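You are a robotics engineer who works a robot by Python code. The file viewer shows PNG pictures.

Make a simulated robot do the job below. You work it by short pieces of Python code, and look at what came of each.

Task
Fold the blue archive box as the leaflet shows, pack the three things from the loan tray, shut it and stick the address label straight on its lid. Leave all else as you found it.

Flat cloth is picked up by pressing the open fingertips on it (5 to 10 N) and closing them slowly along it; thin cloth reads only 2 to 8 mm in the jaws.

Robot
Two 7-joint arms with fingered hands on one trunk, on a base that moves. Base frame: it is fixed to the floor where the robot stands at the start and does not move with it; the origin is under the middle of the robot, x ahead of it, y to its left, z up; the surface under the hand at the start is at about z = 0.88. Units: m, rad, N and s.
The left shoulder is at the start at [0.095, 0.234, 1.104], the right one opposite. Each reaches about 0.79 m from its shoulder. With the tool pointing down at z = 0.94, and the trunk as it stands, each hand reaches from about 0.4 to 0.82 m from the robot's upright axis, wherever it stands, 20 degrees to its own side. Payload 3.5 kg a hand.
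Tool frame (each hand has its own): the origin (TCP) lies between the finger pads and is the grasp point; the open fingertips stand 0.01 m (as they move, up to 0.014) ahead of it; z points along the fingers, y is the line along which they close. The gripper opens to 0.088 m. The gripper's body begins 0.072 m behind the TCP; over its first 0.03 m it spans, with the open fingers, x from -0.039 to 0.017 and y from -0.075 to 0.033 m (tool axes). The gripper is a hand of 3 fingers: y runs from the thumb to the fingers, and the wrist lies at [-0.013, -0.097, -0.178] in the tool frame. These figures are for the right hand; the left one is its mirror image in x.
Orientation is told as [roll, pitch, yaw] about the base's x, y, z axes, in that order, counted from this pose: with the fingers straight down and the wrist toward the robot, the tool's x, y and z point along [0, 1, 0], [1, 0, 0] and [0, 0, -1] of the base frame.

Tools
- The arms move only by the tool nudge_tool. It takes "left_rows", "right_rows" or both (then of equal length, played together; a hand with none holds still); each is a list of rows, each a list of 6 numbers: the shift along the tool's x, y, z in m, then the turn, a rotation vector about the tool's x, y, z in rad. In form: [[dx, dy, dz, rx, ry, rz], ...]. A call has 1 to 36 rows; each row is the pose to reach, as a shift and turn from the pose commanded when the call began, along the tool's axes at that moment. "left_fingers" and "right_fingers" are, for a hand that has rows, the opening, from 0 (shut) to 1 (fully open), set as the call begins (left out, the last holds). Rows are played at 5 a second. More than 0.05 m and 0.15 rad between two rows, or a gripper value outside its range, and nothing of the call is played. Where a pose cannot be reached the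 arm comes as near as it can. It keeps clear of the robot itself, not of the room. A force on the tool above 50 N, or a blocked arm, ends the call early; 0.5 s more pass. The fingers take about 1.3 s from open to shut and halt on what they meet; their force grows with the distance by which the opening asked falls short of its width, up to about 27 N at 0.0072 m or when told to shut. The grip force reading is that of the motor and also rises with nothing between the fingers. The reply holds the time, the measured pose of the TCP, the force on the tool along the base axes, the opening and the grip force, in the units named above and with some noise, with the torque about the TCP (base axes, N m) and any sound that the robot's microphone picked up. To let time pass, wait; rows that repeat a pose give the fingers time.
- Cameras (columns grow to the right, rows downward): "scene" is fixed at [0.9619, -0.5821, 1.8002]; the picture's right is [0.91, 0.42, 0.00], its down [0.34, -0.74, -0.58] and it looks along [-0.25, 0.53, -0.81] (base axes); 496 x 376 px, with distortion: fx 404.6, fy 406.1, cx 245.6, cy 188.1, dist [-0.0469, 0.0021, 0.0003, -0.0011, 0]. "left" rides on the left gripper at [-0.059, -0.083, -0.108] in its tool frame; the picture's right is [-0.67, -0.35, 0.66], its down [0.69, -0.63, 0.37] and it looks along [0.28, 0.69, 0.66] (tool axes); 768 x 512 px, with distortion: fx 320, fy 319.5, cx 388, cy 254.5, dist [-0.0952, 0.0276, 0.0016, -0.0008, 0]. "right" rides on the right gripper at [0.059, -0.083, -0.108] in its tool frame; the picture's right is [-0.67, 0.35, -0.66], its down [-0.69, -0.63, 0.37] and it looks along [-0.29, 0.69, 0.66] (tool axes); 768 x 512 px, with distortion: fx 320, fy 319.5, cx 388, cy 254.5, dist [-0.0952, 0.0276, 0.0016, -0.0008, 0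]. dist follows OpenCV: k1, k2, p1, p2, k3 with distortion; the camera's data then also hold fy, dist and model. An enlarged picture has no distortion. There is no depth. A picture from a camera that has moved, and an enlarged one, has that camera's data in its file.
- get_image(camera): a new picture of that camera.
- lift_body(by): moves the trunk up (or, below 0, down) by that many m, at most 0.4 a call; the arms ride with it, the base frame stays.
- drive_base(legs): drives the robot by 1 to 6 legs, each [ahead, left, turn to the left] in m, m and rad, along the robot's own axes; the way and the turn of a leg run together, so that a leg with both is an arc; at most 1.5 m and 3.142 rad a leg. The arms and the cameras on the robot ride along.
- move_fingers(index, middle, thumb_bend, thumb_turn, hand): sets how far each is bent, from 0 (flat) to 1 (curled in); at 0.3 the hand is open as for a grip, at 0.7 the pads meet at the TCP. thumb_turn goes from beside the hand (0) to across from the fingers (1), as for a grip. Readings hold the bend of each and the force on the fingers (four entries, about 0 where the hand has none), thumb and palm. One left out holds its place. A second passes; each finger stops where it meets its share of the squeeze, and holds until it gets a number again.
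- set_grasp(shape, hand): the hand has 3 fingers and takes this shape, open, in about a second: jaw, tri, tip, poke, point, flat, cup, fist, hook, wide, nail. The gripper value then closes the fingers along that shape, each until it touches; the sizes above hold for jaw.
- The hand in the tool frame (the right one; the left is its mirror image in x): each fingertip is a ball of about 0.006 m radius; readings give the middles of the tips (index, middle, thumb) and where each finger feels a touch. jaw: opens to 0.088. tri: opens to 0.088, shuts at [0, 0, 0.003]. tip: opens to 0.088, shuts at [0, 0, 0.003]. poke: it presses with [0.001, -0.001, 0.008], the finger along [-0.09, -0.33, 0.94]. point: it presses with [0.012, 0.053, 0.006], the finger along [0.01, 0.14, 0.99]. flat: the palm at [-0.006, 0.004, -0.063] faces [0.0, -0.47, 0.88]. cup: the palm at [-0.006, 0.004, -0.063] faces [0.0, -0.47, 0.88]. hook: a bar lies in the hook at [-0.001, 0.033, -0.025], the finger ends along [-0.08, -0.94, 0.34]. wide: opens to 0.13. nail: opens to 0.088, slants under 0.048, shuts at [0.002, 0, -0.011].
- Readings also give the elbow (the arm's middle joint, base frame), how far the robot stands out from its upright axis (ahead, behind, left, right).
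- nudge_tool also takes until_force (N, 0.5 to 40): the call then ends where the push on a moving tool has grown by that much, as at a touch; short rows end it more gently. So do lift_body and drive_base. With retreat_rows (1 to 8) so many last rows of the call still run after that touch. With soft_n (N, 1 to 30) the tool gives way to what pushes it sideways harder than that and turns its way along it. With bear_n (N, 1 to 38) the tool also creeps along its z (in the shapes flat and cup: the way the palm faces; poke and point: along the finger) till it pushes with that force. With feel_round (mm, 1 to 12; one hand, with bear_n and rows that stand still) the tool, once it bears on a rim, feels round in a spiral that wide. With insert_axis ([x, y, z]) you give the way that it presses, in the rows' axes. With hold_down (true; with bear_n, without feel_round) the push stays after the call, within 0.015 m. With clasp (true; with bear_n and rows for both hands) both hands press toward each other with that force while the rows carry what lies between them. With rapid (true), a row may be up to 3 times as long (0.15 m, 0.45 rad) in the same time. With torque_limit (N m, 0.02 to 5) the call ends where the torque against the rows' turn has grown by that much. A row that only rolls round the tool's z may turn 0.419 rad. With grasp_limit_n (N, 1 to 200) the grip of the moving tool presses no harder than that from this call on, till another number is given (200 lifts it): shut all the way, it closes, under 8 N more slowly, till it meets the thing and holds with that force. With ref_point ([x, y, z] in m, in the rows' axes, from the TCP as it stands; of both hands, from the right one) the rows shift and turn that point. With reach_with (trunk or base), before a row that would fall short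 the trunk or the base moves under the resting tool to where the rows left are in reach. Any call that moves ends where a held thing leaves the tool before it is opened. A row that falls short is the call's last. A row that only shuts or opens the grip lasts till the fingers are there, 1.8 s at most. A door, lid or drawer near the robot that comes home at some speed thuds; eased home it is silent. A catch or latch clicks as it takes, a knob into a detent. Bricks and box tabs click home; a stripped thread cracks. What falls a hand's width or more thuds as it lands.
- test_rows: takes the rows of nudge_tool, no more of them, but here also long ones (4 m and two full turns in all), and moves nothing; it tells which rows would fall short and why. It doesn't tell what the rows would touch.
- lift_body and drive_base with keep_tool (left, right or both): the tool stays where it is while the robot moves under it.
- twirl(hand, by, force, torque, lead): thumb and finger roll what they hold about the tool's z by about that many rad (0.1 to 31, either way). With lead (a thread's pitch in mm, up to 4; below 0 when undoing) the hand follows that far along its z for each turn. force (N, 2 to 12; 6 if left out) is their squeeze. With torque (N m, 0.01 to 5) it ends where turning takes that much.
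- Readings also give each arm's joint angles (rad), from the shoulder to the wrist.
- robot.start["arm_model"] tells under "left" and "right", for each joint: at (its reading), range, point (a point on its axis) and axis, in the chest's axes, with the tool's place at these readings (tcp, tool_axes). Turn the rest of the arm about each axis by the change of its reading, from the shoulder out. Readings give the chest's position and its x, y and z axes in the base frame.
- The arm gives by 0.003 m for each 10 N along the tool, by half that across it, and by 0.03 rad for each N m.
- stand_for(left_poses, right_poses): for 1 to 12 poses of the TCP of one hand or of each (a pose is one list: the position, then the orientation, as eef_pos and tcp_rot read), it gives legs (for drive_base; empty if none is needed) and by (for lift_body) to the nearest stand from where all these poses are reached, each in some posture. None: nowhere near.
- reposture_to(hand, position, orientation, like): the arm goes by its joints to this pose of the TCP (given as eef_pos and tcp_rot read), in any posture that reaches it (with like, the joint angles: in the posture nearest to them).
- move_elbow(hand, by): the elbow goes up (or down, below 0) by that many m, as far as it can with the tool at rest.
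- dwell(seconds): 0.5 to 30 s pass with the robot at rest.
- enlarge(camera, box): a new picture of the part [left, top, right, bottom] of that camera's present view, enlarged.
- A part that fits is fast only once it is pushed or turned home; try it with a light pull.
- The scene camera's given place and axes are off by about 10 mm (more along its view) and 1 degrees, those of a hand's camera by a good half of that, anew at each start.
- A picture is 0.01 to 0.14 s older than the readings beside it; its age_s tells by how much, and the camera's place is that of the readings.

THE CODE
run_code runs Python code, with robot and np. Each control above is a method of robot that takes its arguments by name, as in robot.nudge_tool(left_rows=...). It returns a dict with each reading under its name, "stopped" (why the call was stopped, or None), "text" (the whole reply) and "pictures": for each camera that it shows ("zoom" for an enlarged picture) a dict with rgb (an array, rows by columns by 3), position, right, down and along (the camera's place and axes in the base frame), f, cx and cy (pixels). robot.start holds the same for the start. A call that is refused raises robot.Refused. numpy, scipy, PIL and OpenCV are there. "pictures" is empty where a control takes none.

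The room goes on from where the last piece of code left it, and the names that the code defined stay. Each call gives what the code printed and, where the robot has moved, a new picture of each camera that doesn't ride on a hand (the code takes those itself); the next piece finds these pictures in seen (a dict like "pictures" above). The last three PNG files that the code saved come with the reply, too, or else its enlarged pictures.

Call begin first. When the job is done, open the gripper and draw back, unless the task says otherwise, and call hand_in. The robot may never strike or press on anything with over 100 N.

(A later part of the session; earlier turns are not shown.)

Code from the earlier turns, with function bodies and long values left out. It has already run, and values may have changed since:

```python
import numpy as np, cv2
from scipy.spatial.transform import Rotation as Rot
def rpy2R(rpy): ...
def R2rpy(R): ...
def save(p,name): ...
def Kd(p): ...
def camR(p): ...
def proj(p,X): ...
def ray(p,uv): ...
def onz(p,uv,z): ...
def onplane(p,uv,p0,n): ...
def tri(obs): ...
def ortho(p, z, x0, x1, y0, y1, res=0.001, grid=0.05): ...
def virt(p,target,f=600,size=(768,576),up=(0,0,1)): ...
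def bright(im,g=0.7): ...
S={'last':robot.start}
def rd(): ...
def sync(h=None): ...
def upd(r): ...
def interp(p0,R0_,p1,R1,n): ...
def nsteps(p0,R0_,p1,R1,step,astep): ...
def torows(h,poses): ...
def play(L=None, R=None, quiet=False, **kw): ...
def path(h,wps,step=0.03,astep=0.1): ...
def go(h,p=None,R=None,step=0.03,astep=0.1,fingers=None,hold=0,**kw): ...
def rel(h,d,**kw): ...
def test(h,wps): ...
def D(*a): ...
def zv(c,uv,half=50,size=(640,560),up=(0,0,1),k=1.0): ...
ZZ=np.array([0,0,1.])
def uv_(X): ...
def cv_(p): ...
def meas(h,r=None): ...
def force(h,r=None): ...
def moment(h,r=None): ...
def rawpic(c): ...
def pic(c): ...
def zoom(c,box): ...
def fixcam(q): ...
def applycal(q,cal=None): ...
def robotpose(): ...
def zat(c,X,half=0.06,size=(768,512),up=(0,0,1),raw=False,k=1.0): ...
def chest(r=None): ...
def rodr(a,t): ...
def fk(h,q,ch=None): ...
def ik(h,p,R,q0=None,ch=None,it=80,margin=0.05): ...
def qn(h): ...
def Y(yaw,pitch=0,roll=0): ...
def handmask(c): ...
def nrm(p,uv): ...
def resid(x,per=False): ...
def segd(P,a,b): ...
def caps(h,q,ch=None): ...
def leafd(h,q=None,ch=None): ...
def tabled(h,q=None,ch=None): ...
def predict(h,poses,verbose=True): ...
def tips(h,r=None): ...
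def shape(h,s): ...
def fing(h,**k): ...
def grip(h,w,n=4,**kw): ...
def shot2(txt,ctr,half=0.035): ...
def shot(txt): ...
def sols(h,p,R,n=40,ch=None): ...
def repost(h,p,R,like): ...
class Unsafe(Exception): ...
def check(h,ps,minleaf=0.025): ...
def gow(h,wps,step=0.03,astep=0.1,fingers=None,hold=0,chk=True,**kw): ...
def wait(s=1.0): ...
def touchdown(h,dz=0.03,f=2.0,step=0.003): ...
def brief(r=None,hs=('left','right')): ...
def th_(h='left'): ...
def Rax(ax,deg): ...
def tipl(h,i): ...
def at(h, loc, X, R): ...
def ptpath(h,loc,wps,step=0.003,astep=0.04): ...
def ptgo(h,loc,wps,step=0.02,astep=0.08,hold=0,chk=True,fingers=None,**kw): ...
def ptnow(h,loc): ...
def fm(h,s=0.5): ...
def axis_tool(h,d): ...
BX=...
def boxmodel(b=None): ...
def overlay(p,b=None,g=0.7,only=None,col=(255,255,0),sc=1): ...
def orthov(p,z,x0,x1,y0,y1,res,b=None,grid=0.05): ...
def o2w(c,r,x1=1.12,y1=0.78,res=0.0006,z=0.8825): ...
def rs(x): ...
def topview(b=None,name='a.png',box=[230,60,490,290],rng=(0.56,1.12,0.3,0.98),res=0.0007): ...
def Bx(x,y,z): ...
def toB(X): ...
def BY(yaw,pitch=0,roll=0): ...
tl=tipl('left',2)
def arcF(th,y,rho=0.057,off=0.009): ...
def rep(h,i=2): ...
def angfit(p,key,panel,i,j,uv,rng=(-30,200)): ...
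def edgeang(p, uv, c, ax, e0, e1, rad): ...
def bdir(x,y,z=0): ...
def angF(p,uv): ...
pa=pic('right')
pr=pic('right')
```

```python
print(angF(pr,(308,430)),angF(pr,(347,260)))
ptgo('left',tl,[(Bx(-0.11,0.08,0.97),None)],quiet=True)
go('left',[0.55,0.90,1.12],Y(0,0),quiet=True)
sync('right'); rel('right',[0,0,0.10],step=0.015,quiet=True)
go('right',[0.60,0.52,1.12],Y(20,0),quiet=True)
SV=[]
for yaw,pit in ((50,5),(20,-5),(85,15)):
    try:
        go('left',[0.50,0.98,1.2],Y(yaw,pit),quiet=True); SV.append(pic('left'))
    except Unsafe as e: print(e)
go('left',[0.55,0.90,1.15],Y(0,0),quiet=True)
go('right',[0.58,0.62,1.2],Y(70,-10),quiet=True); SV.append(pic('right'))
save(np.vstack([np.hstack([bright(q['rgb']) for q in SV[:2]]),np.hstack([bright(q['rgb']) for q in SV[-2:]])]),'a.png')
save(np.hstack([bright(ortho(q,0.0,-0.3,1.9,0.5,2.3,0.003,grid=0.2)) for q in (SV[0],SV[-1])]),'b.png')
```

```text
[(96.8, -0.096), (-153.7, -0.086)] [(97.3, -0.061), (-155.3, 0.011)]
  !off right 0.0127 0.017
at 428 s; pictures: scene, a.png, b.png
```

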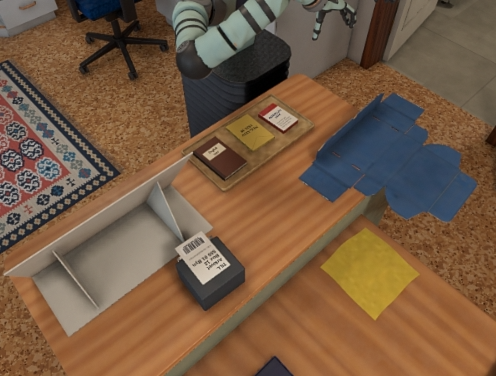

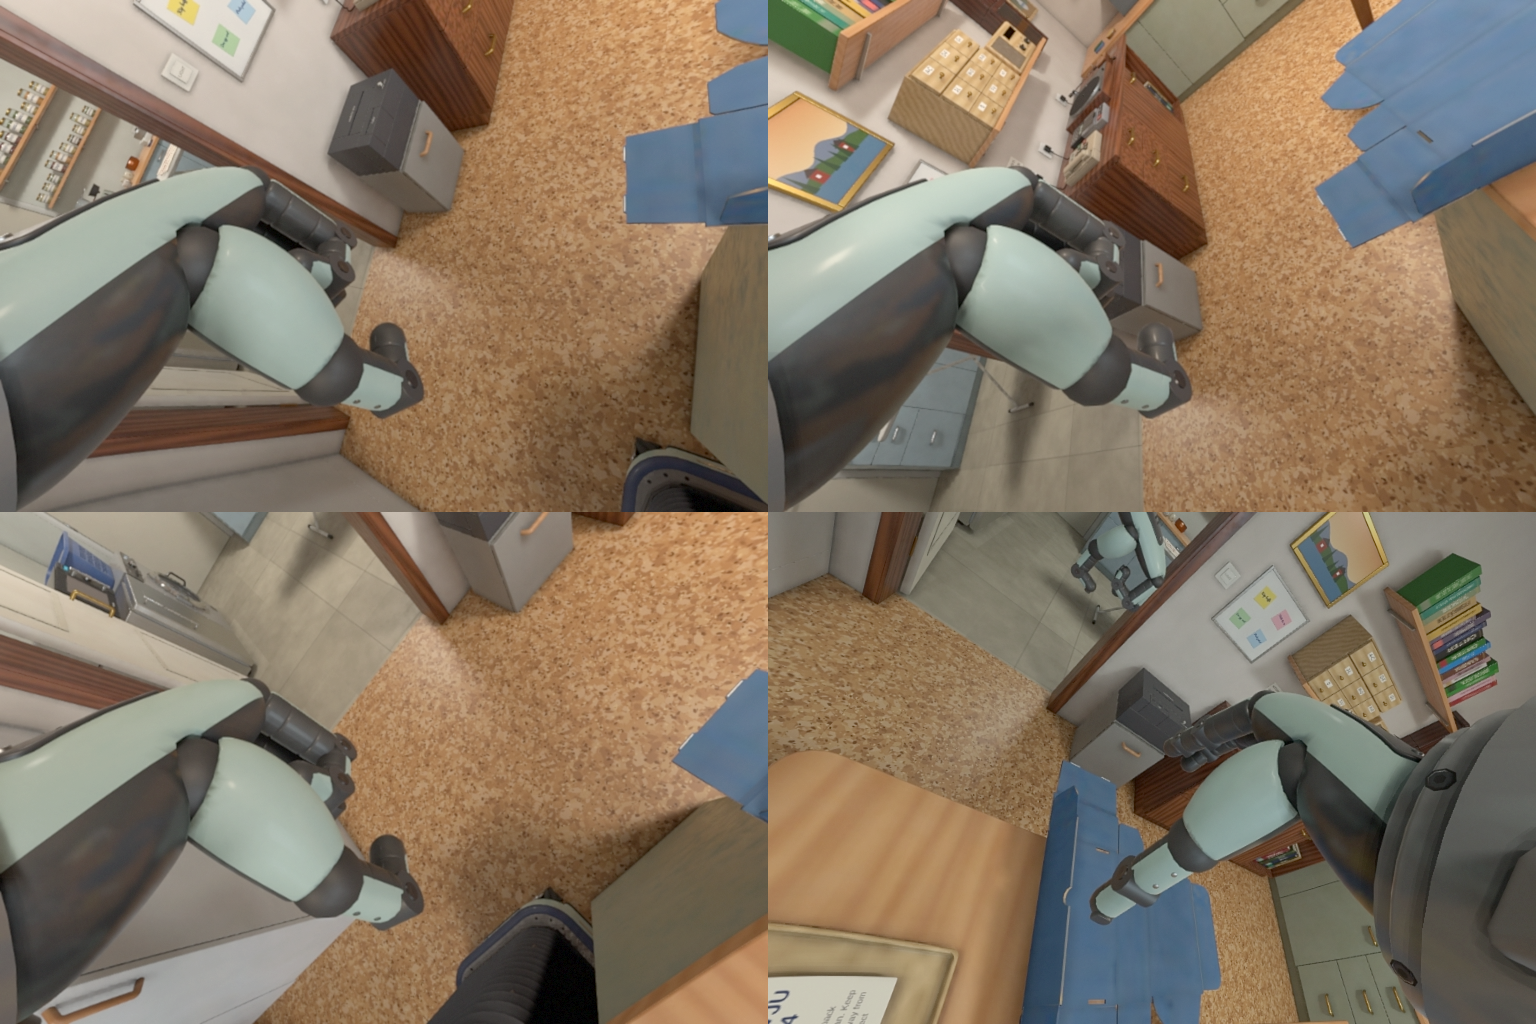

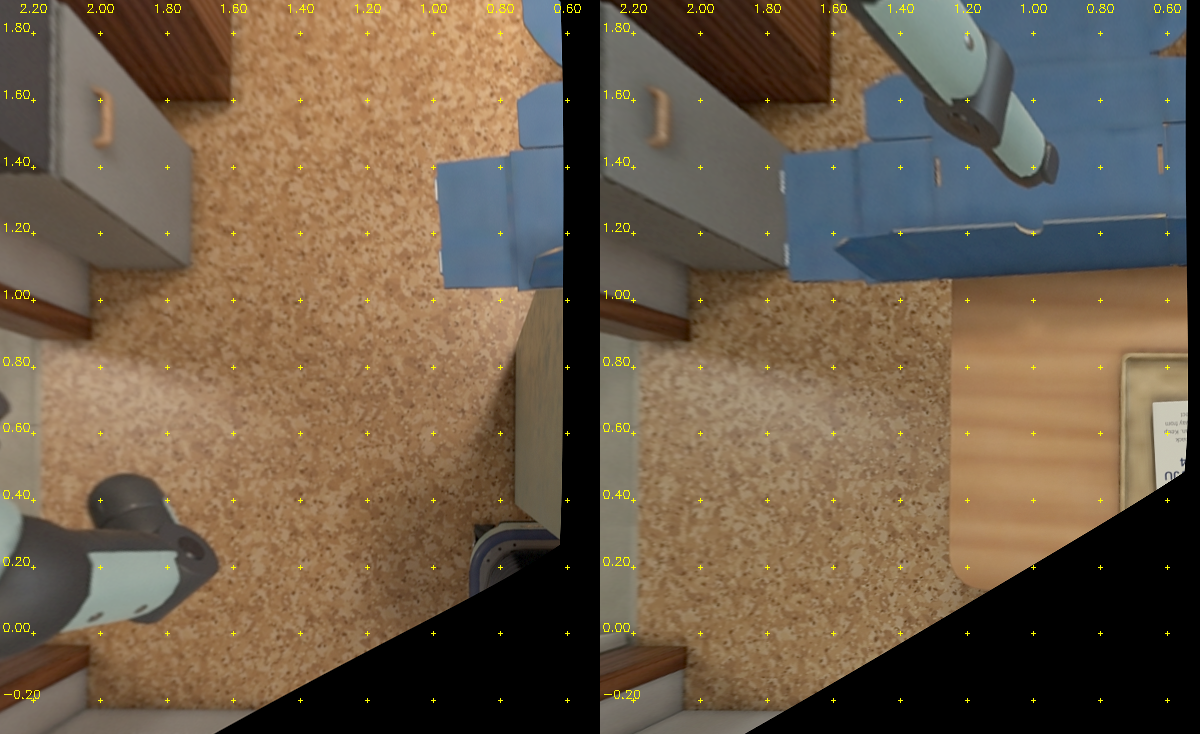

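```python
go('right',[0.58,0.50,1.15],Y(10,0),quiet=True)
BX['F']=97
r=upd(robot.drive_base(legs=[[0,0.53,0],[0.3,0,0]])); sync(); print(robotpose(),r['stopped'])
r=upd(robot.drive_base(legs=[[0,0,-np.pi/2]])); sync(); print(robotpose(),r['stopped'])
def driveto(u,v,hd,**kw):
    u0,v0,h0=robotpose(); a=np.radians(h0); d=np.array([u-u0,v-v0])
    leg=[float(d@[np.cos(a),np.sin(a)]),float(d@[-np.sin(a),np.cos(a)]),float(np.radians(hd-h0))]
    r=upd(robot.drive_base(legs=[leg],**kw)); sync(); print('robot',np.round(robotpose(),3),r['stopped'] or ''); return r
driveto(0.76,1.22,-90)
brief()
def RY(yaw,pitch=0,roll=0): return Y(yaw+HD,pitch,roll)
HD=-86
pl=pic('left'); pr=pic('right'); save(overlay(pl),'a.png'); save(overlay(pr),'b.png')
```

```text
(np.float64(0.4098663466270969), np.float64(1.2062749263341903), np.float64(-0.0015793330236132392)) None
(np.float64(0.4057838728065864), np.float64(1.2000956539251728), np.float64(-89.2111080348928)) None
robot [  0.768   1.219 -90.472] 
  l p [0.9747 0.7864 1.1508] rpy [ -0.4  -0.1 -90.6] F [ 1.1 -0.1  0.2] w 0.0262 ff [0.1, 0.1, 0.1, 0.1] 
  r p [0.5726 0.7551 1.1502] rpy [ -0.2   0.1 -80.3] F [-0.3 -0.1  0.1] w 0.0845 ff [0.1, 0.0, 0.0, 0.0]
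at 443 s; pictures: scene, a.png, b.png
```

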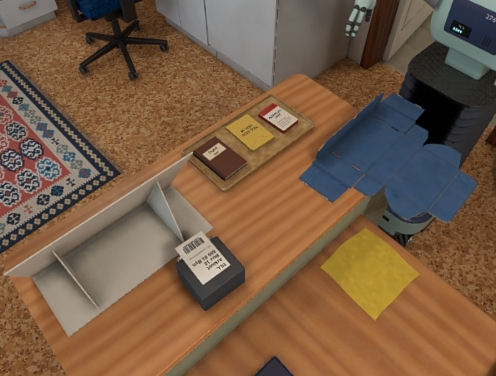

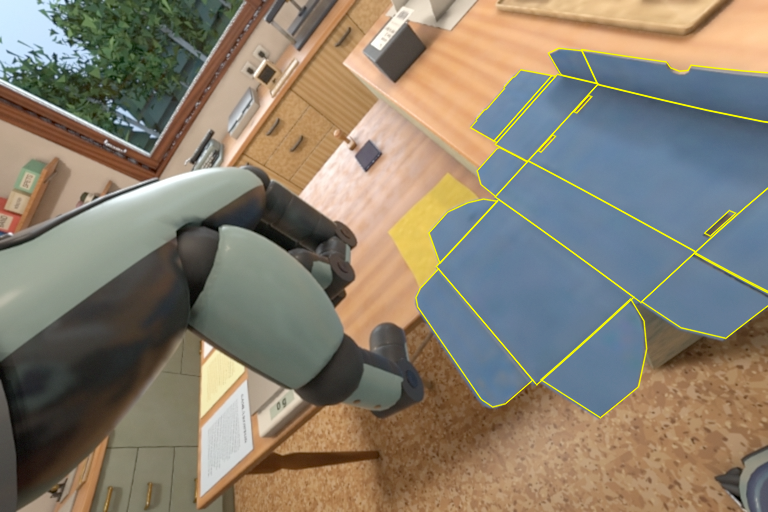

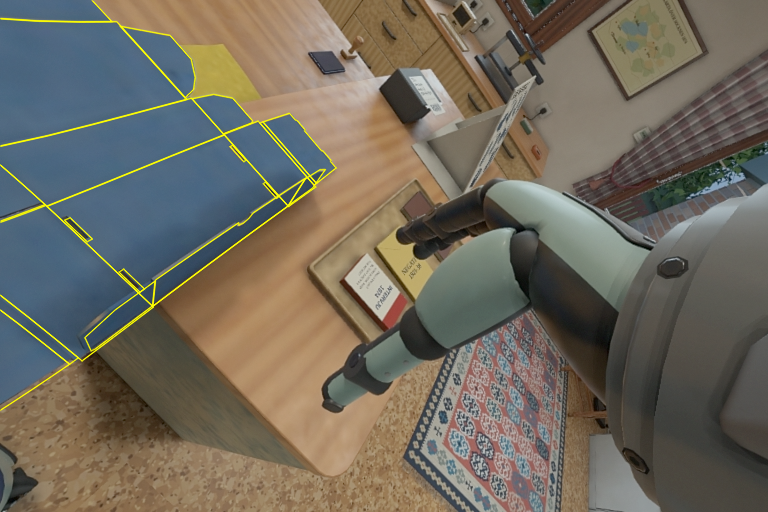

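```python
driveto(0.78,1.30,-88)
shape('left','jaw'); wait(1.0)
fing('left',index=0.0,middle=0.0,thumb_bend=0.5,thumb_turn=1.0)
fing('right',index=0.1,middle=0.1,thumb_bend=0.85,thumb_turn=1.0); r=wait(1.5)
print(r['left_fingertips'],r['right_fingertips'])
li=tipl('left',0); rm=(tipl('right',0)+tipl('right',1))/2
RLp=RY(-15,-45); RRh=RY(20,8)
def arcB(th,y,rho=0.093,off=0.009):
    t=np.radians(th); return Bx(0.0672+rho*np.cos(t)+off*np.sin(t),y,0.883+rho*np.sin(t)-off*np.cos(t))
wl=[at('left',li,X,RLp) for X in [Bx(0.17,0.21,0.95),Bx(0.17,0.21,0.855),Bx(0.16,0.075,0.858)]+[arcB(t,0.075) for t in (0,30,60,90,125)]]
print(test('left',wl)); predict('left',path('left',wl))
wr=[at('right',rm,Bx(0.035,0.06,z),RRh) for z in (0.96,0.889)]
print(test('right',wr)); predict('right',path('right',wr))
```

```text
robot [  0.776   1.305 -87.721] 
[[-0.0096, 0.0802, -0.0192], [0.0085, 0.0889, -0.0156], [-0.0032, -0.0345, 0.0032]] [[0.0077, 0.0704, -0.0105], [-0.0096, 0.0787, -0.0058], [0.0141, 0.0085, -0.0038]]
left hand would fall short: row 1, 2, 3, 4, 5, 6 (row 1: joint 4 at its end (1 is at the shoulder); short by 0.224 m and 0.628 rad; another posture of the arm reaches the last pose; with reach_with the robot looks for a place from which the rows are in reach)
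left fingertips at the last pose, as now bent (base frame): [[0.981, 0.402, 0.964], [0.992, 0.384, 0.968], [1.022, 0.452, 0.867]]
  pred left leaf (0.642, 'fing') table (-0.101, 'cam') err 0.1161 q [ 1.6   0.48 -1.93  1.91  0.42 -1.87  2.77]
every row is in reach
right fingertips at the last pose, as now bent (base frame): [[0.998, 0.385, 0.892], [0.98, 0.378, 0.887], [1.002, 0.448, 0.894]]
  pred right leaf (0.627, 'fing') table (0.054, 'hand') err 0.0 q [ 1.35  0.79 -1.22  1.84  1.38 -1.47  1.44]
at 451 s; pictures: scene
```

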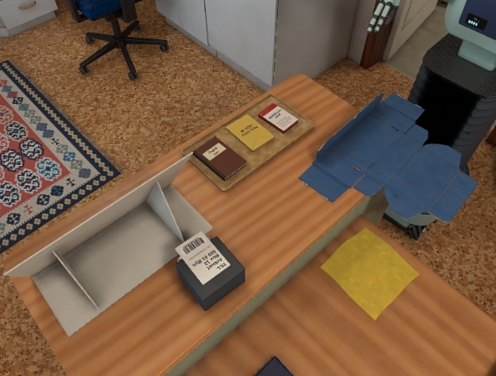

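```python
lib9=r'''
def chest_at(u,v,hd,lift):
    a=np.radians(hd); x=0.036-0.37*lift-0.25*lift*lift; z=1.0935+1.07*lift; tilt=12.0-70*lift
    Rz=Rot.from_euler('z',a).as_matrix()
    return np.array([u,v,0])+Rz@np.array([x,0,z]), Rz@Rot.from_euler('y',tilt,degrees=True).as_matrix()
QN=np.array([1.4,0.8,-1.1,1.7,1.6,-1.4,1.3])
def feas(h,poses,ch,q0=None,margin=0.1):
    q=QN.copy() if q0 is None else q0; em=0; Q=[]
    for p,R in poses:
        q,e=ik(h,np.array(p),R,q,ch=ch,it=40,margin=margin); em=max(em,e); Q.append(q)
    return em,np.array(Q)
def lift_now(): return -0.175-S['last']['trunk travel left (down, up)'][0]
'''
open('lib9.py','w').write(lib9); exec(lib9)
print(lift_now(), chest()[0], chest_at(*robotpose(),lift_now())[0])
for pit in (-45,-38):
  for lift in (0.05,-0.05,-0.12):
    for u,v in ((0.78,1.3),(0.78,1.4),(0.78,1.48),(0.68,1.35),(0.68,1.45)):
        RLp=RY(-15,pit); ch=chest_at(u,v,-88,lift)
        wl=[at('left',li,X,RLp) for X in [Bx(0.17,0.19,0.95),Bx(0.17,0.19,0.86),Bx(0.16,0.075,0.858)]+[arcB(t,0.075) for t in (0,30,60,90,125)]]
        e,Q=feas('left',wl[::-1],ch); e2,Q2=feas('right',wr,ch)
        print(pit,lift,u,v,round(e,3),round(e2,3),Q[-2].round(2),fk('left',Q[-2],ch)[2][3].round(2))
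```

```text
0.048000000000000015 [0.77619864 1.28407017 1.1464    ] [0.77694239 1.28660548 1.14486   ]
-45 0.05 0.78 1.3 0.0 0.0 [ 0.6   0.9  -1.5   2.12 -0.56 -1.52  2.3 ] [1.23 1.13 0.96]
-45 0.05 0.78 1.4 0.0 0.0 [ 0.6   0.81 -1.21  1.88 -0.57 -1.15  2.12] [1.21 1.21 0.95]
-45 0.05 0.78 1.48 0.0 0.0 [ 0.62  0.65 -0.98  1.62 -0.62 -0.83  1.94] [1.17 1.28 0.93]
-45 0.05 0.68 1.35 0.0 0.0 [ 0.31  1.07 -1.02  2.01 -0.82 -0.96  2.25] [1.17 1.25 0.98]
-45 0.05 0.68 1.45 0.0 0.0 [ 0.34  0.79 -0.69  1.72 -0.8  -0.53  1.88] [1.12 1.32 0.93]
-45 -0.05 0.78 1.3 0.086 0.0 [-0.43 -0.3  -0.28  2.41  0.69 -0.54 -0.75] [0.92 1.37 0.79]
-45 -0.05 0.78 1.4 0.017 0.0 [ 0.86  1.03 -1.22  2.33 -0.19 -1.47  2.05] [1.24 1.15 0.89]
-45 -0.05 0.78 1.48 0.0 0.0 [ 0.87  0.93 -1.04  2.07 -0.16 -1.19  1.88] [1.22 1.22 0.88]
-45 -0.05 0.68 1.35 0.055 0.0 [-0.12  0.49 -0.1   2.41  0.2  -0.58  0.53] [1.06 1.36 0.78]
-45 -0.05 0.68 1.45 0.0 0.0 [ 0.55  1.18 -0.77  2.17 -0.31 -0.9   1.89] [1.18 1.27 0.91]
-45 -0.12 0.78 1.3 0.166 0.0 [-0.38 -0.3  -0.43  2.41  0.52 -0.29 -0.81] [0.91 1.36 0.72]
-45 -0.12 0.78 1.4 0.064 0.0 [ 0.21 -0.3  -0.12  2.41  0.32 -1.   -0.11] [0.93 1.31 0.67]
-45 -0.12 0.78 1.48 0.0 0.0 [ 1.09  1.08 -1.01  2.31  0.13 -1.4   1.89] [1.24 1.18 0.85]
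-45 -0.12 0.68 1.35 0.079 0.0 [-0.02  0.78 -0.    2.41  0.18 -0.45  0.79] [1.13 1.31 0.74]
-45 -0.12 0.68 1.45 0.016 0.0 [ 0.72  1.43 -0.73  2.4  -0.04 -1.07  1.94] [1.21 1.24 0.9 ]
-38 0.05 0.78 1.3 0.011 0.0 [ 0.65  0.94 -1.51  2.22 -0.37 -1.54  2.23] [1.24 1.12 0.97]
-38 0.05 0.78 1.4 0.0 0.0 [ 0.65  0.86 -1.22  1.98 -0.32 -1.18  2.01] [1.22 1.2  0.96]
-38 0.05 0.78 1.48 0.0 0.0 [ 0.69  0.73 -1.04  1.71 -0.31 -0.91  1.81] [1.19 1.26 0.95]
-38 0.05 0.68 1.35 0.0 0.0 [ 0.36  1.14 -1.04  2.11 -0.57 -0.96  2.1 ] [1.18 1.24 1.  ]
-38 0.05 0.68 1.45 0.0 0.0 [ 0.42  0.91 -0.79  1.82 -0.42 -0.65  1.73] [1.14 1.31 0.96]
-38 -0.05 0.78 1.3 0.117 0.0 [-0.4  -0.3  -0.31  2.41  0.45 -0.62 -0.51] [0.92 1.36 0.79]
-38 -0.05 0.78 1.4 0.029 0.0 [ 0.92  1.06 -1.21  2.4   0.05 -1.52  2.01] [1.25 1.14 0.91]
-38 -0.05 0.78 1.48 0.0 0.0 [ 0.94  0.98 -1.05  2.14  0.09 -1.26  1.82] [1.23 1.21 0.9 ]
-38 -0.05 0.68 1.35 0.067 0.0 [-0.08  0.39 -0.    2.41  0.54 -0.78  0.28] [1.04 1.34 0.76]
-38 -0.05 0.68 1.45 0.0 0.0 [ 0.63  1.26 -0.81  2.24 -0.04 -0.96  1.8 ] [1.19 1.26 0.94]
-38 -0.12 0.78 1.3 0.236 0.0 [-0.45 -0.3  -0.53  2.41  0.18 -0.32 -0.6 ] [0.91 1.37 0.73]
-38 -0.12 0.78 1.4 0.063 0.0 [ 0.36 -0.3  -0.1   2.41  0.29 -1.31  0.08] [0.92 1.27 0.67]
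-38 -0.12 0.78 1.48 0.0 0.0 [ 1.17  1.12 -1.    2.35  0.38 -1.46  1.86] [1.24 1.17 0.87]
-38 -0.12 0.68 1.35 0.16 0.0 [ 0.    1.22 -0.    2.41  0.19 -0.51  1.26] [1.21 1.27 0.85]
-38 -0.12 0.68 1.45 0.017 0.0 [ 0.41  0.68 -0.01  2.41  0.64 -1.22  0.81] [1.11 1.29 0.72]
at 451 s; pictures: none, as the robot has not moved
```

```python
driveto(0.78,1.42,-88)
r=upd(robot.lift_body(by=0.02)); sync()
fing('right',index=0.1,middle=0.13,thumb_bend=1.0,thumb_turn=1.0); r=wait(1.5); print(r['right_fingertips'])
rm=(tipl('right',0)+tipl('right',1))/2
RRh=RY(20,10,-6)
ptgo('right',rm,[(Bx(0.03,0.06,0.98),RRh),(Bx(0.035,0.06,0.905),RRh)],quiet=True); print(toB(tips('right')))
touchdown('right')
r=go('right',None,None,hold=4,bear_n=13,hold_down=True,insert_axis=axis_tool('right',[0,0,-1])); print(toB(tips('right')))
RLp=RY(-15,-44)
ptgo('left',li,[(Bx(0.18,0.20,1.0),RLp),(Bx(0.18,0.20,0.858),RLp)]); print(toB(tips('left')),S['last']['left_joint angles'])
save(overlay(pic('left')),'a.png'); save(overlay(pic('right')),'b.png')
```

```text
robot [  0.78    1.42  -88.065] 
[[0.0077, 0.0704, -0.0105], [-0.0097, 0.0733, -0.004], [0.0279, 0.032, -0.0359]]
[[0.0457 0.0635 0.9116]
 [0.0285 0.0562 0.9061]
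 [0.0545 0.1041 0.9402]]
  r p [0.7441 0.7927 0.8954] rpy [ -6.3   9.4 -65.9] F [-0.6 -0.   1.6] w 0.0351 ff [0.0, 2.2, 0.0, 0.0]  touch [None, [0.7689, 0.7217, 0.8819], None]
  STOPPED: stopped in row 8 (right hand): the force on the tool changed by as much as was asked; the commanded pose now l
  r p [0.7447 0.7908 0.8919] rpy [ -6.4   8.  -66.1] F [-2.2 -0.5 12. ] w 0.0362 ff [0.0, 12.3, 0.0, 0.1]  touch [None, [0.7709, 0.7164, 0.8816], None]
[[0.044  0.0622 0.8922]
 [0.0278 0.0546 0.8861]
 [0.0539 0.1041 0.9196]]
  l p [0.9274 0.9172 0.7883] rpy [   0.2  -43.9 -101.5] F [ 0.1 -0.3  0. ] w 0.1075 ff [0.0, 0.1, 0.1, 0.1] 
[[0.1821 0.201  0.8597]
 [0.1956 0.1867 0.8612]
 [0.2096 0.2635 0.7581]] [0.92, 0.833, -1.651, 1.791, -0.41, -1.37, 2.505]
at 470 s; pictures: scene, a.png, b.png
```

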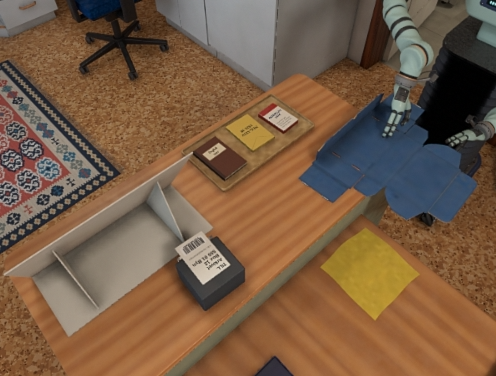

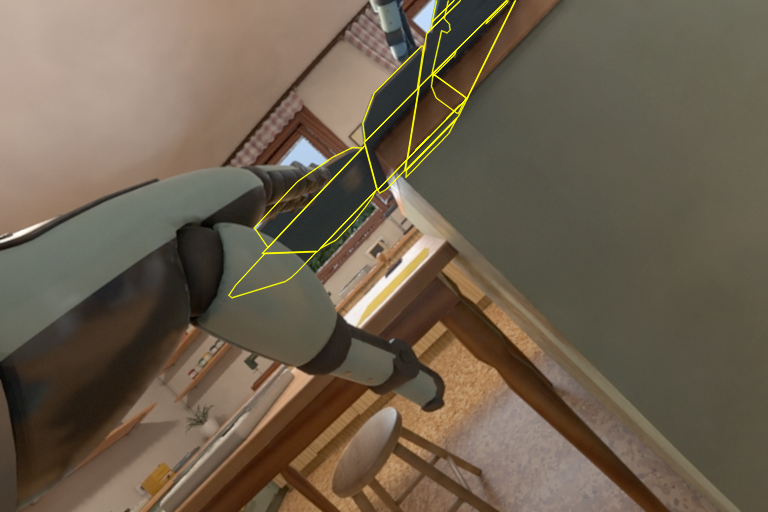

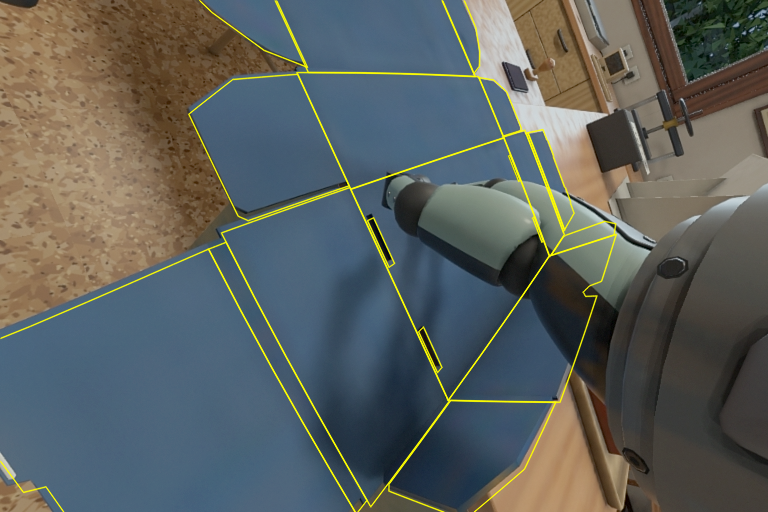

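```python
ptgo('left',li,[(Bx(0.163,0.078,0.860),None)],step=0.008,until_force=4); print(toB(tips('left')))
for th_d in (0,10,20,30,40,50,60):
    ptgo('left',li,[(arcB(th_d,0.078,rho=0.096),None)],step=0.003,hold=2,quiet=True); print(th_d,end=' '); rep('left',0)
brief(hs=('right',))
BX.update(B=50,lid=5)
save(overlay(pic('left')),'a.png'); save(overlay(pic('right')),'b.png')
save(overlay(zoom('scene',[290,60,496,250]),sc=2),'c.png')
```

```text
l p [0.9178 0.7953 0.7932] rpy [   0.2  -43.9 -101.5] F [-0.   0.1 -0.5] w 0.1077 ff [0.1, 0.0, 0.0, 0.0] 
[[0.1635 0.0782 0.8649]
 [0.1775 0.0658 0.8661]
 [0.1915 0.1425 0.763 ]]
0 tip [0.1629 0.0811 0.8775] F [0.4 0.1 0. ] ff [0.0, 0.5, 0.0] 
10 tip [0.1647 0.0789 0.8979] F [ 2.5 -0.3 -3.1] ff [3.1, 0.0, 0.0] 
20 tip [0.1611 0.0793 0.9134] F [ 1.7 -0.7 -3. ] ff [3.3, 0.1, 0.1] 
30 tip [0.1517 0.0796 0.9278] F [ 1.1 -0.1 -3.6] ff [2.9, 0.0, 0.1] 
40 tip [0.1443 0.0838 0.9503] F [ 3.3 -0.7 -1.6] ff [3.0, 0.0, 0.0] 
50 tip [0.1448 0.0805 0.9596] F [ 2.8 -0.7 -1.4] ff [2.4, 0.1, 0.0] 
60 tip [0.126  0.0797 0.9632] F [ 0.9  0.4 -1.3] ff [1.8, 0.0, 0.0] 
  r p [0.7456 0.7921 0.8937] rpy [ -6.4   7.8 -65.9] F [-1.4  2.4 13.7] w 0.0359 ff [0.0, 14.2, 0.0, 0.0]  touch [None, [0.7709, 0.717, 0.8839], None]
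at 491 s; pictures: scene, a.png, b.png, c.png
```

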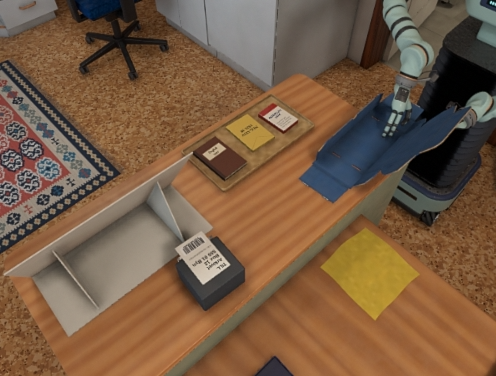

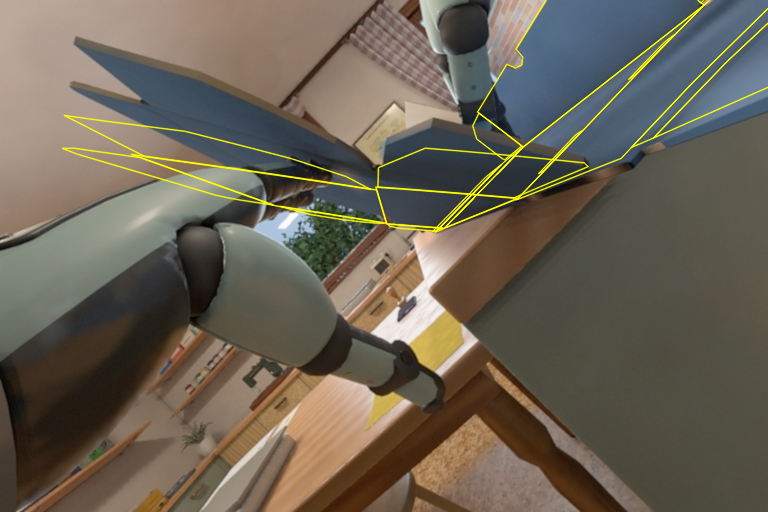

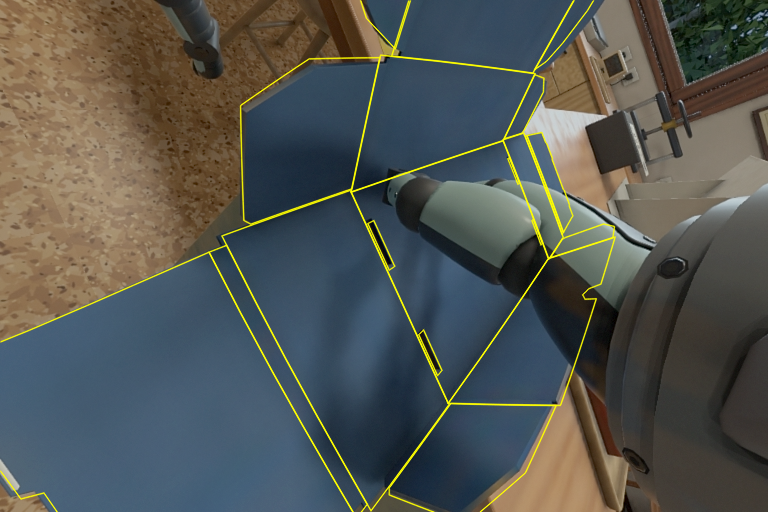

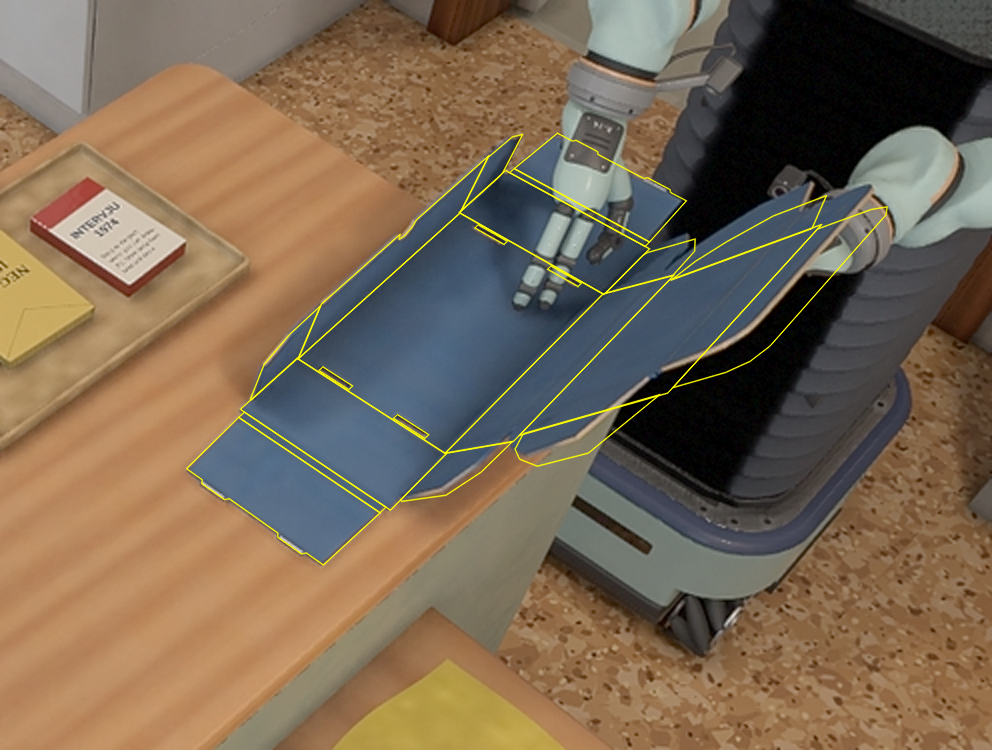

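```python
ptgo('left',li,[(arcB(45,0.078,rho=0.096),None),(arcB(30,0.078,rho=0.096),None),(arcB(20,0.078,rho=0.096),None)],step=0.004,hold=2,quiet=True); rep('left',0)
sync('right'); rel('right',[0,0,0.035],step=0.01,quiet=True)
fing('right',thumb_bend=0.6,thumb_turn=1.0); r=wait(1.5); print(r['right_fingertips'])
rm=tipl('right',1)
RRh=RY(8,15,0)
ptgo('right',rm,[(Bx(-0.028,0.078,0.905),RRh)],step=0.01,quiet=True); print(toB(tips('right')))
touchdown('right')
r=go('right',None,None,hold=4,bear_n=15,hold_down=True,insert_axis=axis_tool('right',[0,0,-1])); print(toB(tips('right')))
for th_d,yw in ((45,-18),(60,-22),(70,-26),(80,-30),(90,-34)):
    ptgo('left',li,[(arcB(th_d,0.075,rho=0.096),RY(yw,-44))],step=0.003,hold=2,quiet=True); print(th_d,end=' '); rep('left',0)
brief(hs=('right',))
BX.update(B=85,lid=6)
save(overlay(pic('left')),'a.png'); save(overlay(pic('right')),'b.png')
save(overlay(zoom('scene',[290,40,496,230]),sc=2),'c.png')
```

```text
tip [0.1602 0.0799 0.9101] F [ 0.4  0.1 -0.7] ff [0.0, 0.1, 0.1] 
[[0.0083, 0.0715, -0.0113], [-0.0085, 0.075, -0.0041], [0.0509, -0.0169, -0.0105]]
[[-0.0125  0.0825  0.9053]
 [-0.029   0.079   0.8974]
 [ 0.0105  0.1732  0.927 ]]
  r p [0.7026 0.8147 0.9054] rpy [ -0.1  16.6 -78.2] F [-0.2 -0.1  0.5] w 0.0799 ff [0.1, 0.3, 0.0, 0.0]  touch [None, [0.7081, 0.7426, 0.8823], None]
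  STOPPED: stopped in row 5 (right hand): the force on the tool changed by as much as was asked; the commanded pose now l
  r p [0.7031 0.8139 0.9031] rpy [ -0.2  14.4 -78.2] F [-1.2  3.6 15. ] w 0.0859 ff [0.1, 14.5, 0.0, 0.0]  touch [None, [0.7098, 0.7388, 0.8825], None]
[[-0.0113  0.0826  0.8962]
 [-0.028   0.0814  0.8874]
 [-0.0344  0.1805  0.906 ]]
45 tip [0.1428 0.0772 0.9532] F [ 1.4  0.3 -0.9] ff [1.5, 0.1, 0.0] 
60 tip [0.1318 0.0756 0.9705] F [ 1.9  0.  -0.2] ff [2.2, 0.0, 0.0] 
70 tip [0.1092 0.0779 0.9664] F [ 1.6  1.5 -0.8] ff [1.6, 0.0, 0.0] 
80 tip [0.0884 0.0796 0.9694] F [ 1.7 -0.6  0.1] ff [2.4, 0.1, 0.0] 
90 tip [0.0813 0.0745 0.9728] F [ 1.3  0.1 -0.9] ff [1.8, 0.1, 0.0] 
  r p [0.704  0.8133 0.9009] rpy [ -0.2  14.8 -78.4] F [-0.9  4.4 12.7] w 0.0879 ff [0.1, 12.3, 0.0, 0.0]  touch [None, [0.7116, 0.7371, 0.8834], None]
at 519 s; pictures: scene, a.png, b.png, c.png
```

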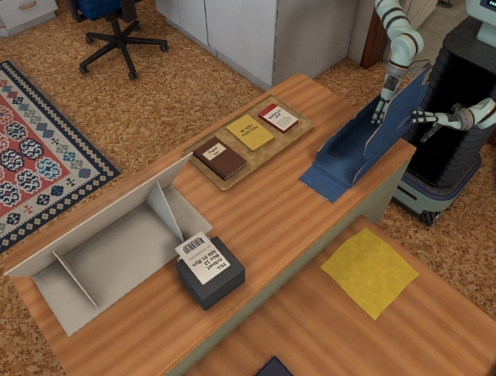

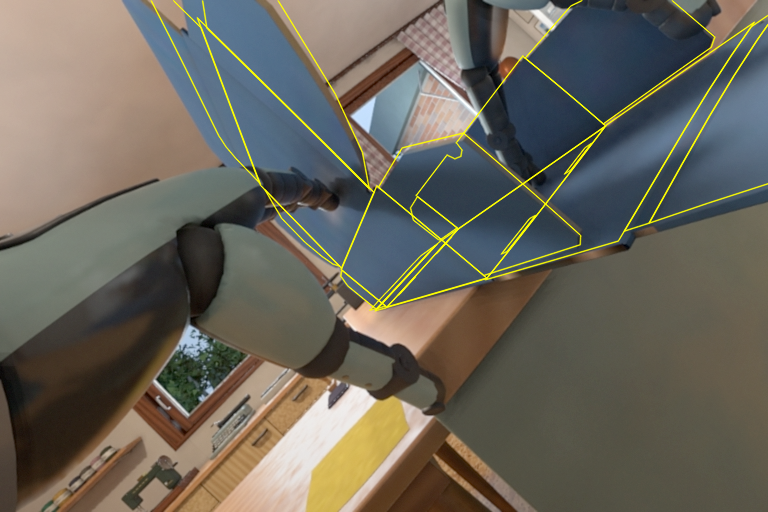

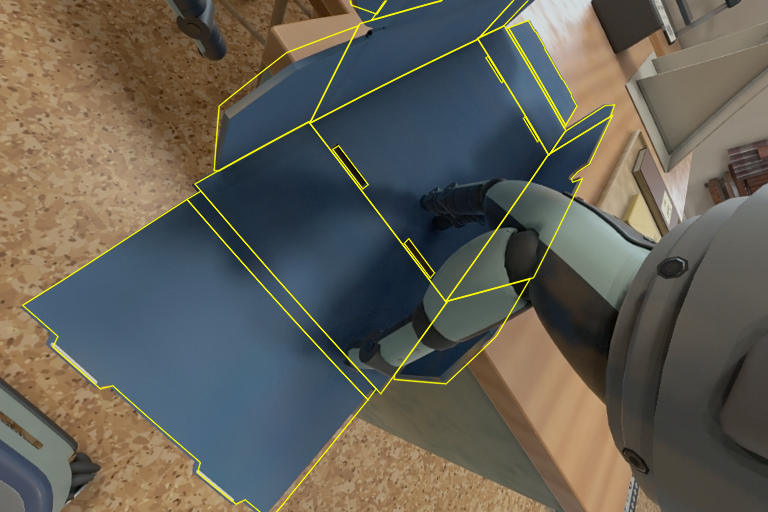

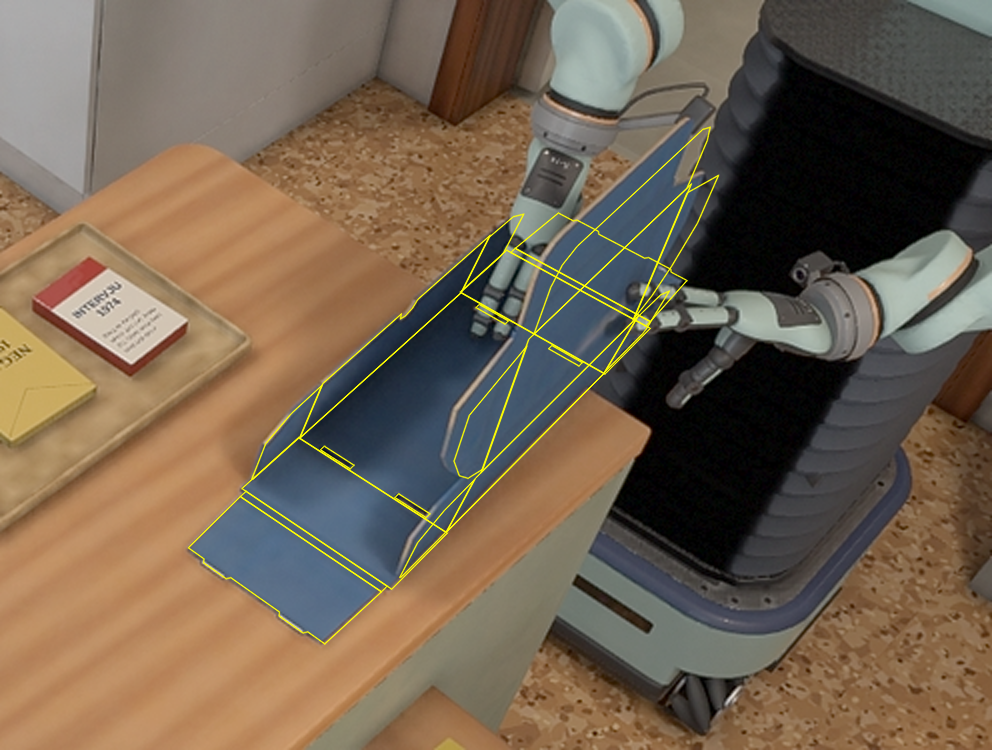

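```python
fing('left',thumb_bend=0.0); print(toB(tips('left')))
for th_d,yw,pt in ((100,-38,-40),(110,-40,-36),(118,-42,-34),(124,-42,-34)):
    ptgo('left',li,[(arcB(th_d,0.075,rho=0.094),RY(yw,pt))],step=0.003,hold=2,quiet=True); print(th_d,end=' '); rep('left',0)
brief(); print(toB(tips('left')))
BX.update(B=120,lid=6)
pl=pic('left'); pr=pic('right')
save(overlay(pl),'a.png'); save(overlay(pr),'b.png')
zs=zoom('scene',[290,40,496,230]); save(overlay(zs,sc=2),'c.png')
```

```text
[[0.0691 0.0863 0.9901]
 [0.0875 0.0611 0.9843]
 [0.1351 0.1529 0.8688]]
100 tip [0.0616 0.0771 0.9867] F [ 1.8 -0.5 -0.4] ff [1.5, 0.0, 0.0] 
110 tip [0.0528 0.0721 0.9665] F [ 0.8 -0.1  0.3] ff [1.5, 0.0, 0.0] 
118 tip [0.0275 0.0821 0.9874] F [ 1.  -0.1  0.1] ff [1.0, 0.0, 0.1] 
124 tip [0.029  0.0726 0.9706] F [ 1.4 -0.7  1.7] ff [2.1, 0.0, 0.0] 
  l p [0.8015 0.7803 0.9075] rpy [ 1.000e-01 -3.400e+01 -1.282e+02] F [ 1.4 -0.7  1.7] w 0.1327 ff [2.1, 0.0, 0.0, 0.0]  touch [[0.7654, 0.7365, 0.9703], None, None]
  r p [0.7045 0.8133 0.9014] rpy [ -0.2  14.3 -78.3] F [-0.7  2.  15.7] w 0.0882 ff [0.0, 16.3, 0.0, 0.0]  touch [None, [0.7119, 0.7353, 0.8817], None]
[[0.029  0.0726 0.9706]
 [0.0306 0.0575 0.9707]
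 [0.1031 0.1565 0.8767]]
at 530 s; pictures: scene, a.png, b.png, c.png
```

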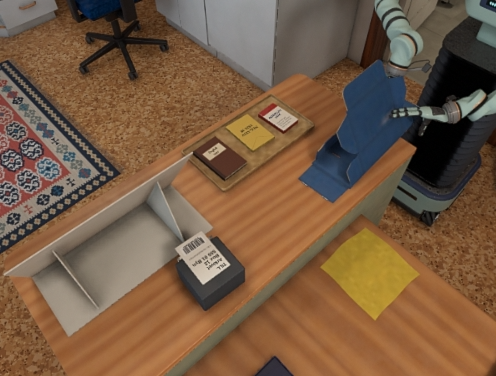

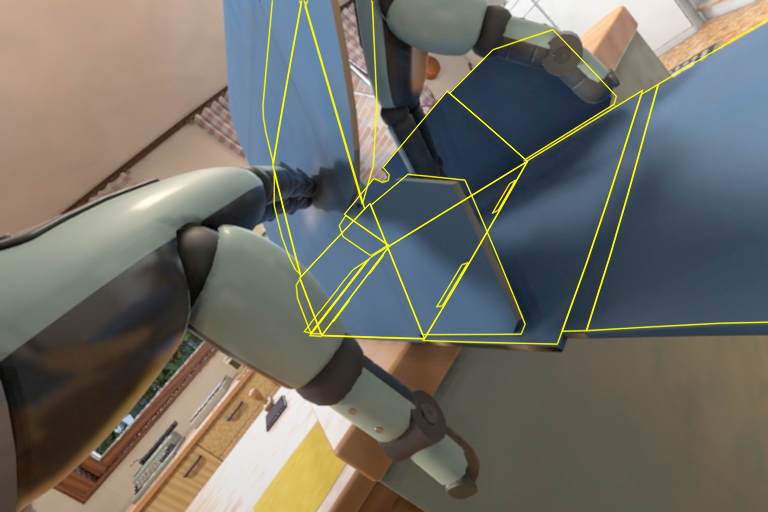

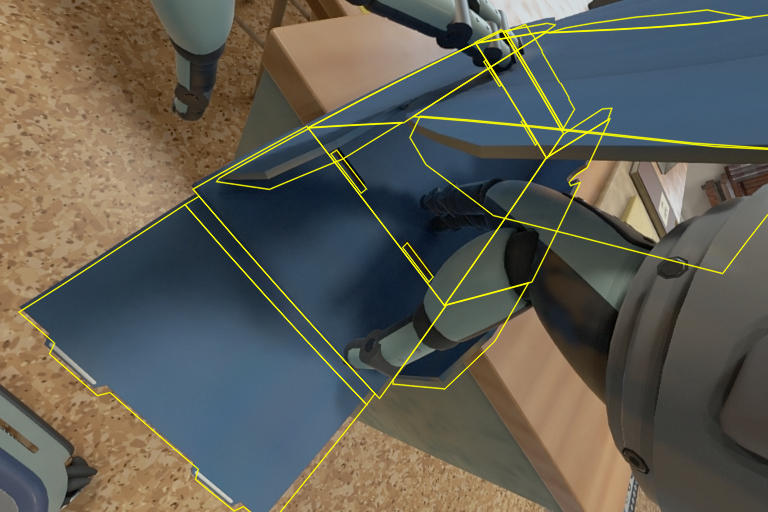

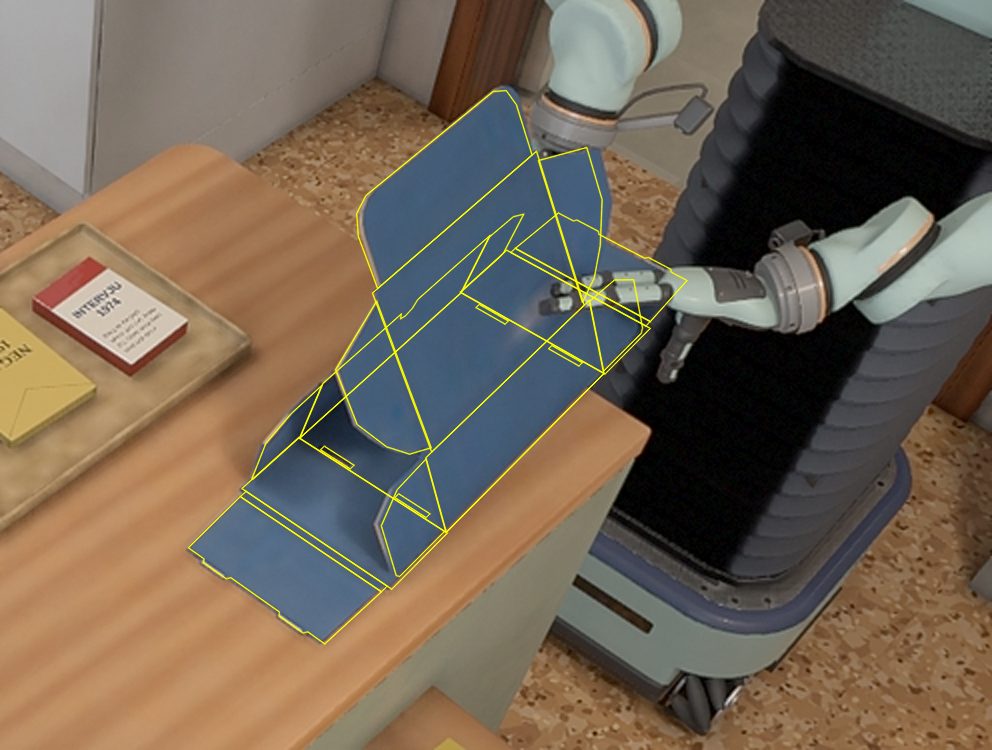

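```python
ptgo('left',li,[(arcB(112,0.075,rho=0.094),RY(-40,-36)),(arcB(100,0.075,rho=0.094),None),(arcB(85,0.08,rho=0.094),None),(arcB(70,0.10,rho=0.094),None)],step=0.004,hold=2,quiet=True); rep('left',0)
wait(2)
BX.update(B=90,lid=0)
pl=pic('left'); pr=pic('right')
save(overlay(pl),'a.png'); save(overlay(pr),'b.png')
zs=zoom('scene',[290,40,496,230]); save(overlay(zs,sc=2),'c.png')
```

```text
tip [0.1087 0.1021 0.9728] F [-0.3  0.2 -0.1] ff [0.1, 0.1, 0.0]
at 538 s; pictures: scene, a.png, b.png, c.png
```

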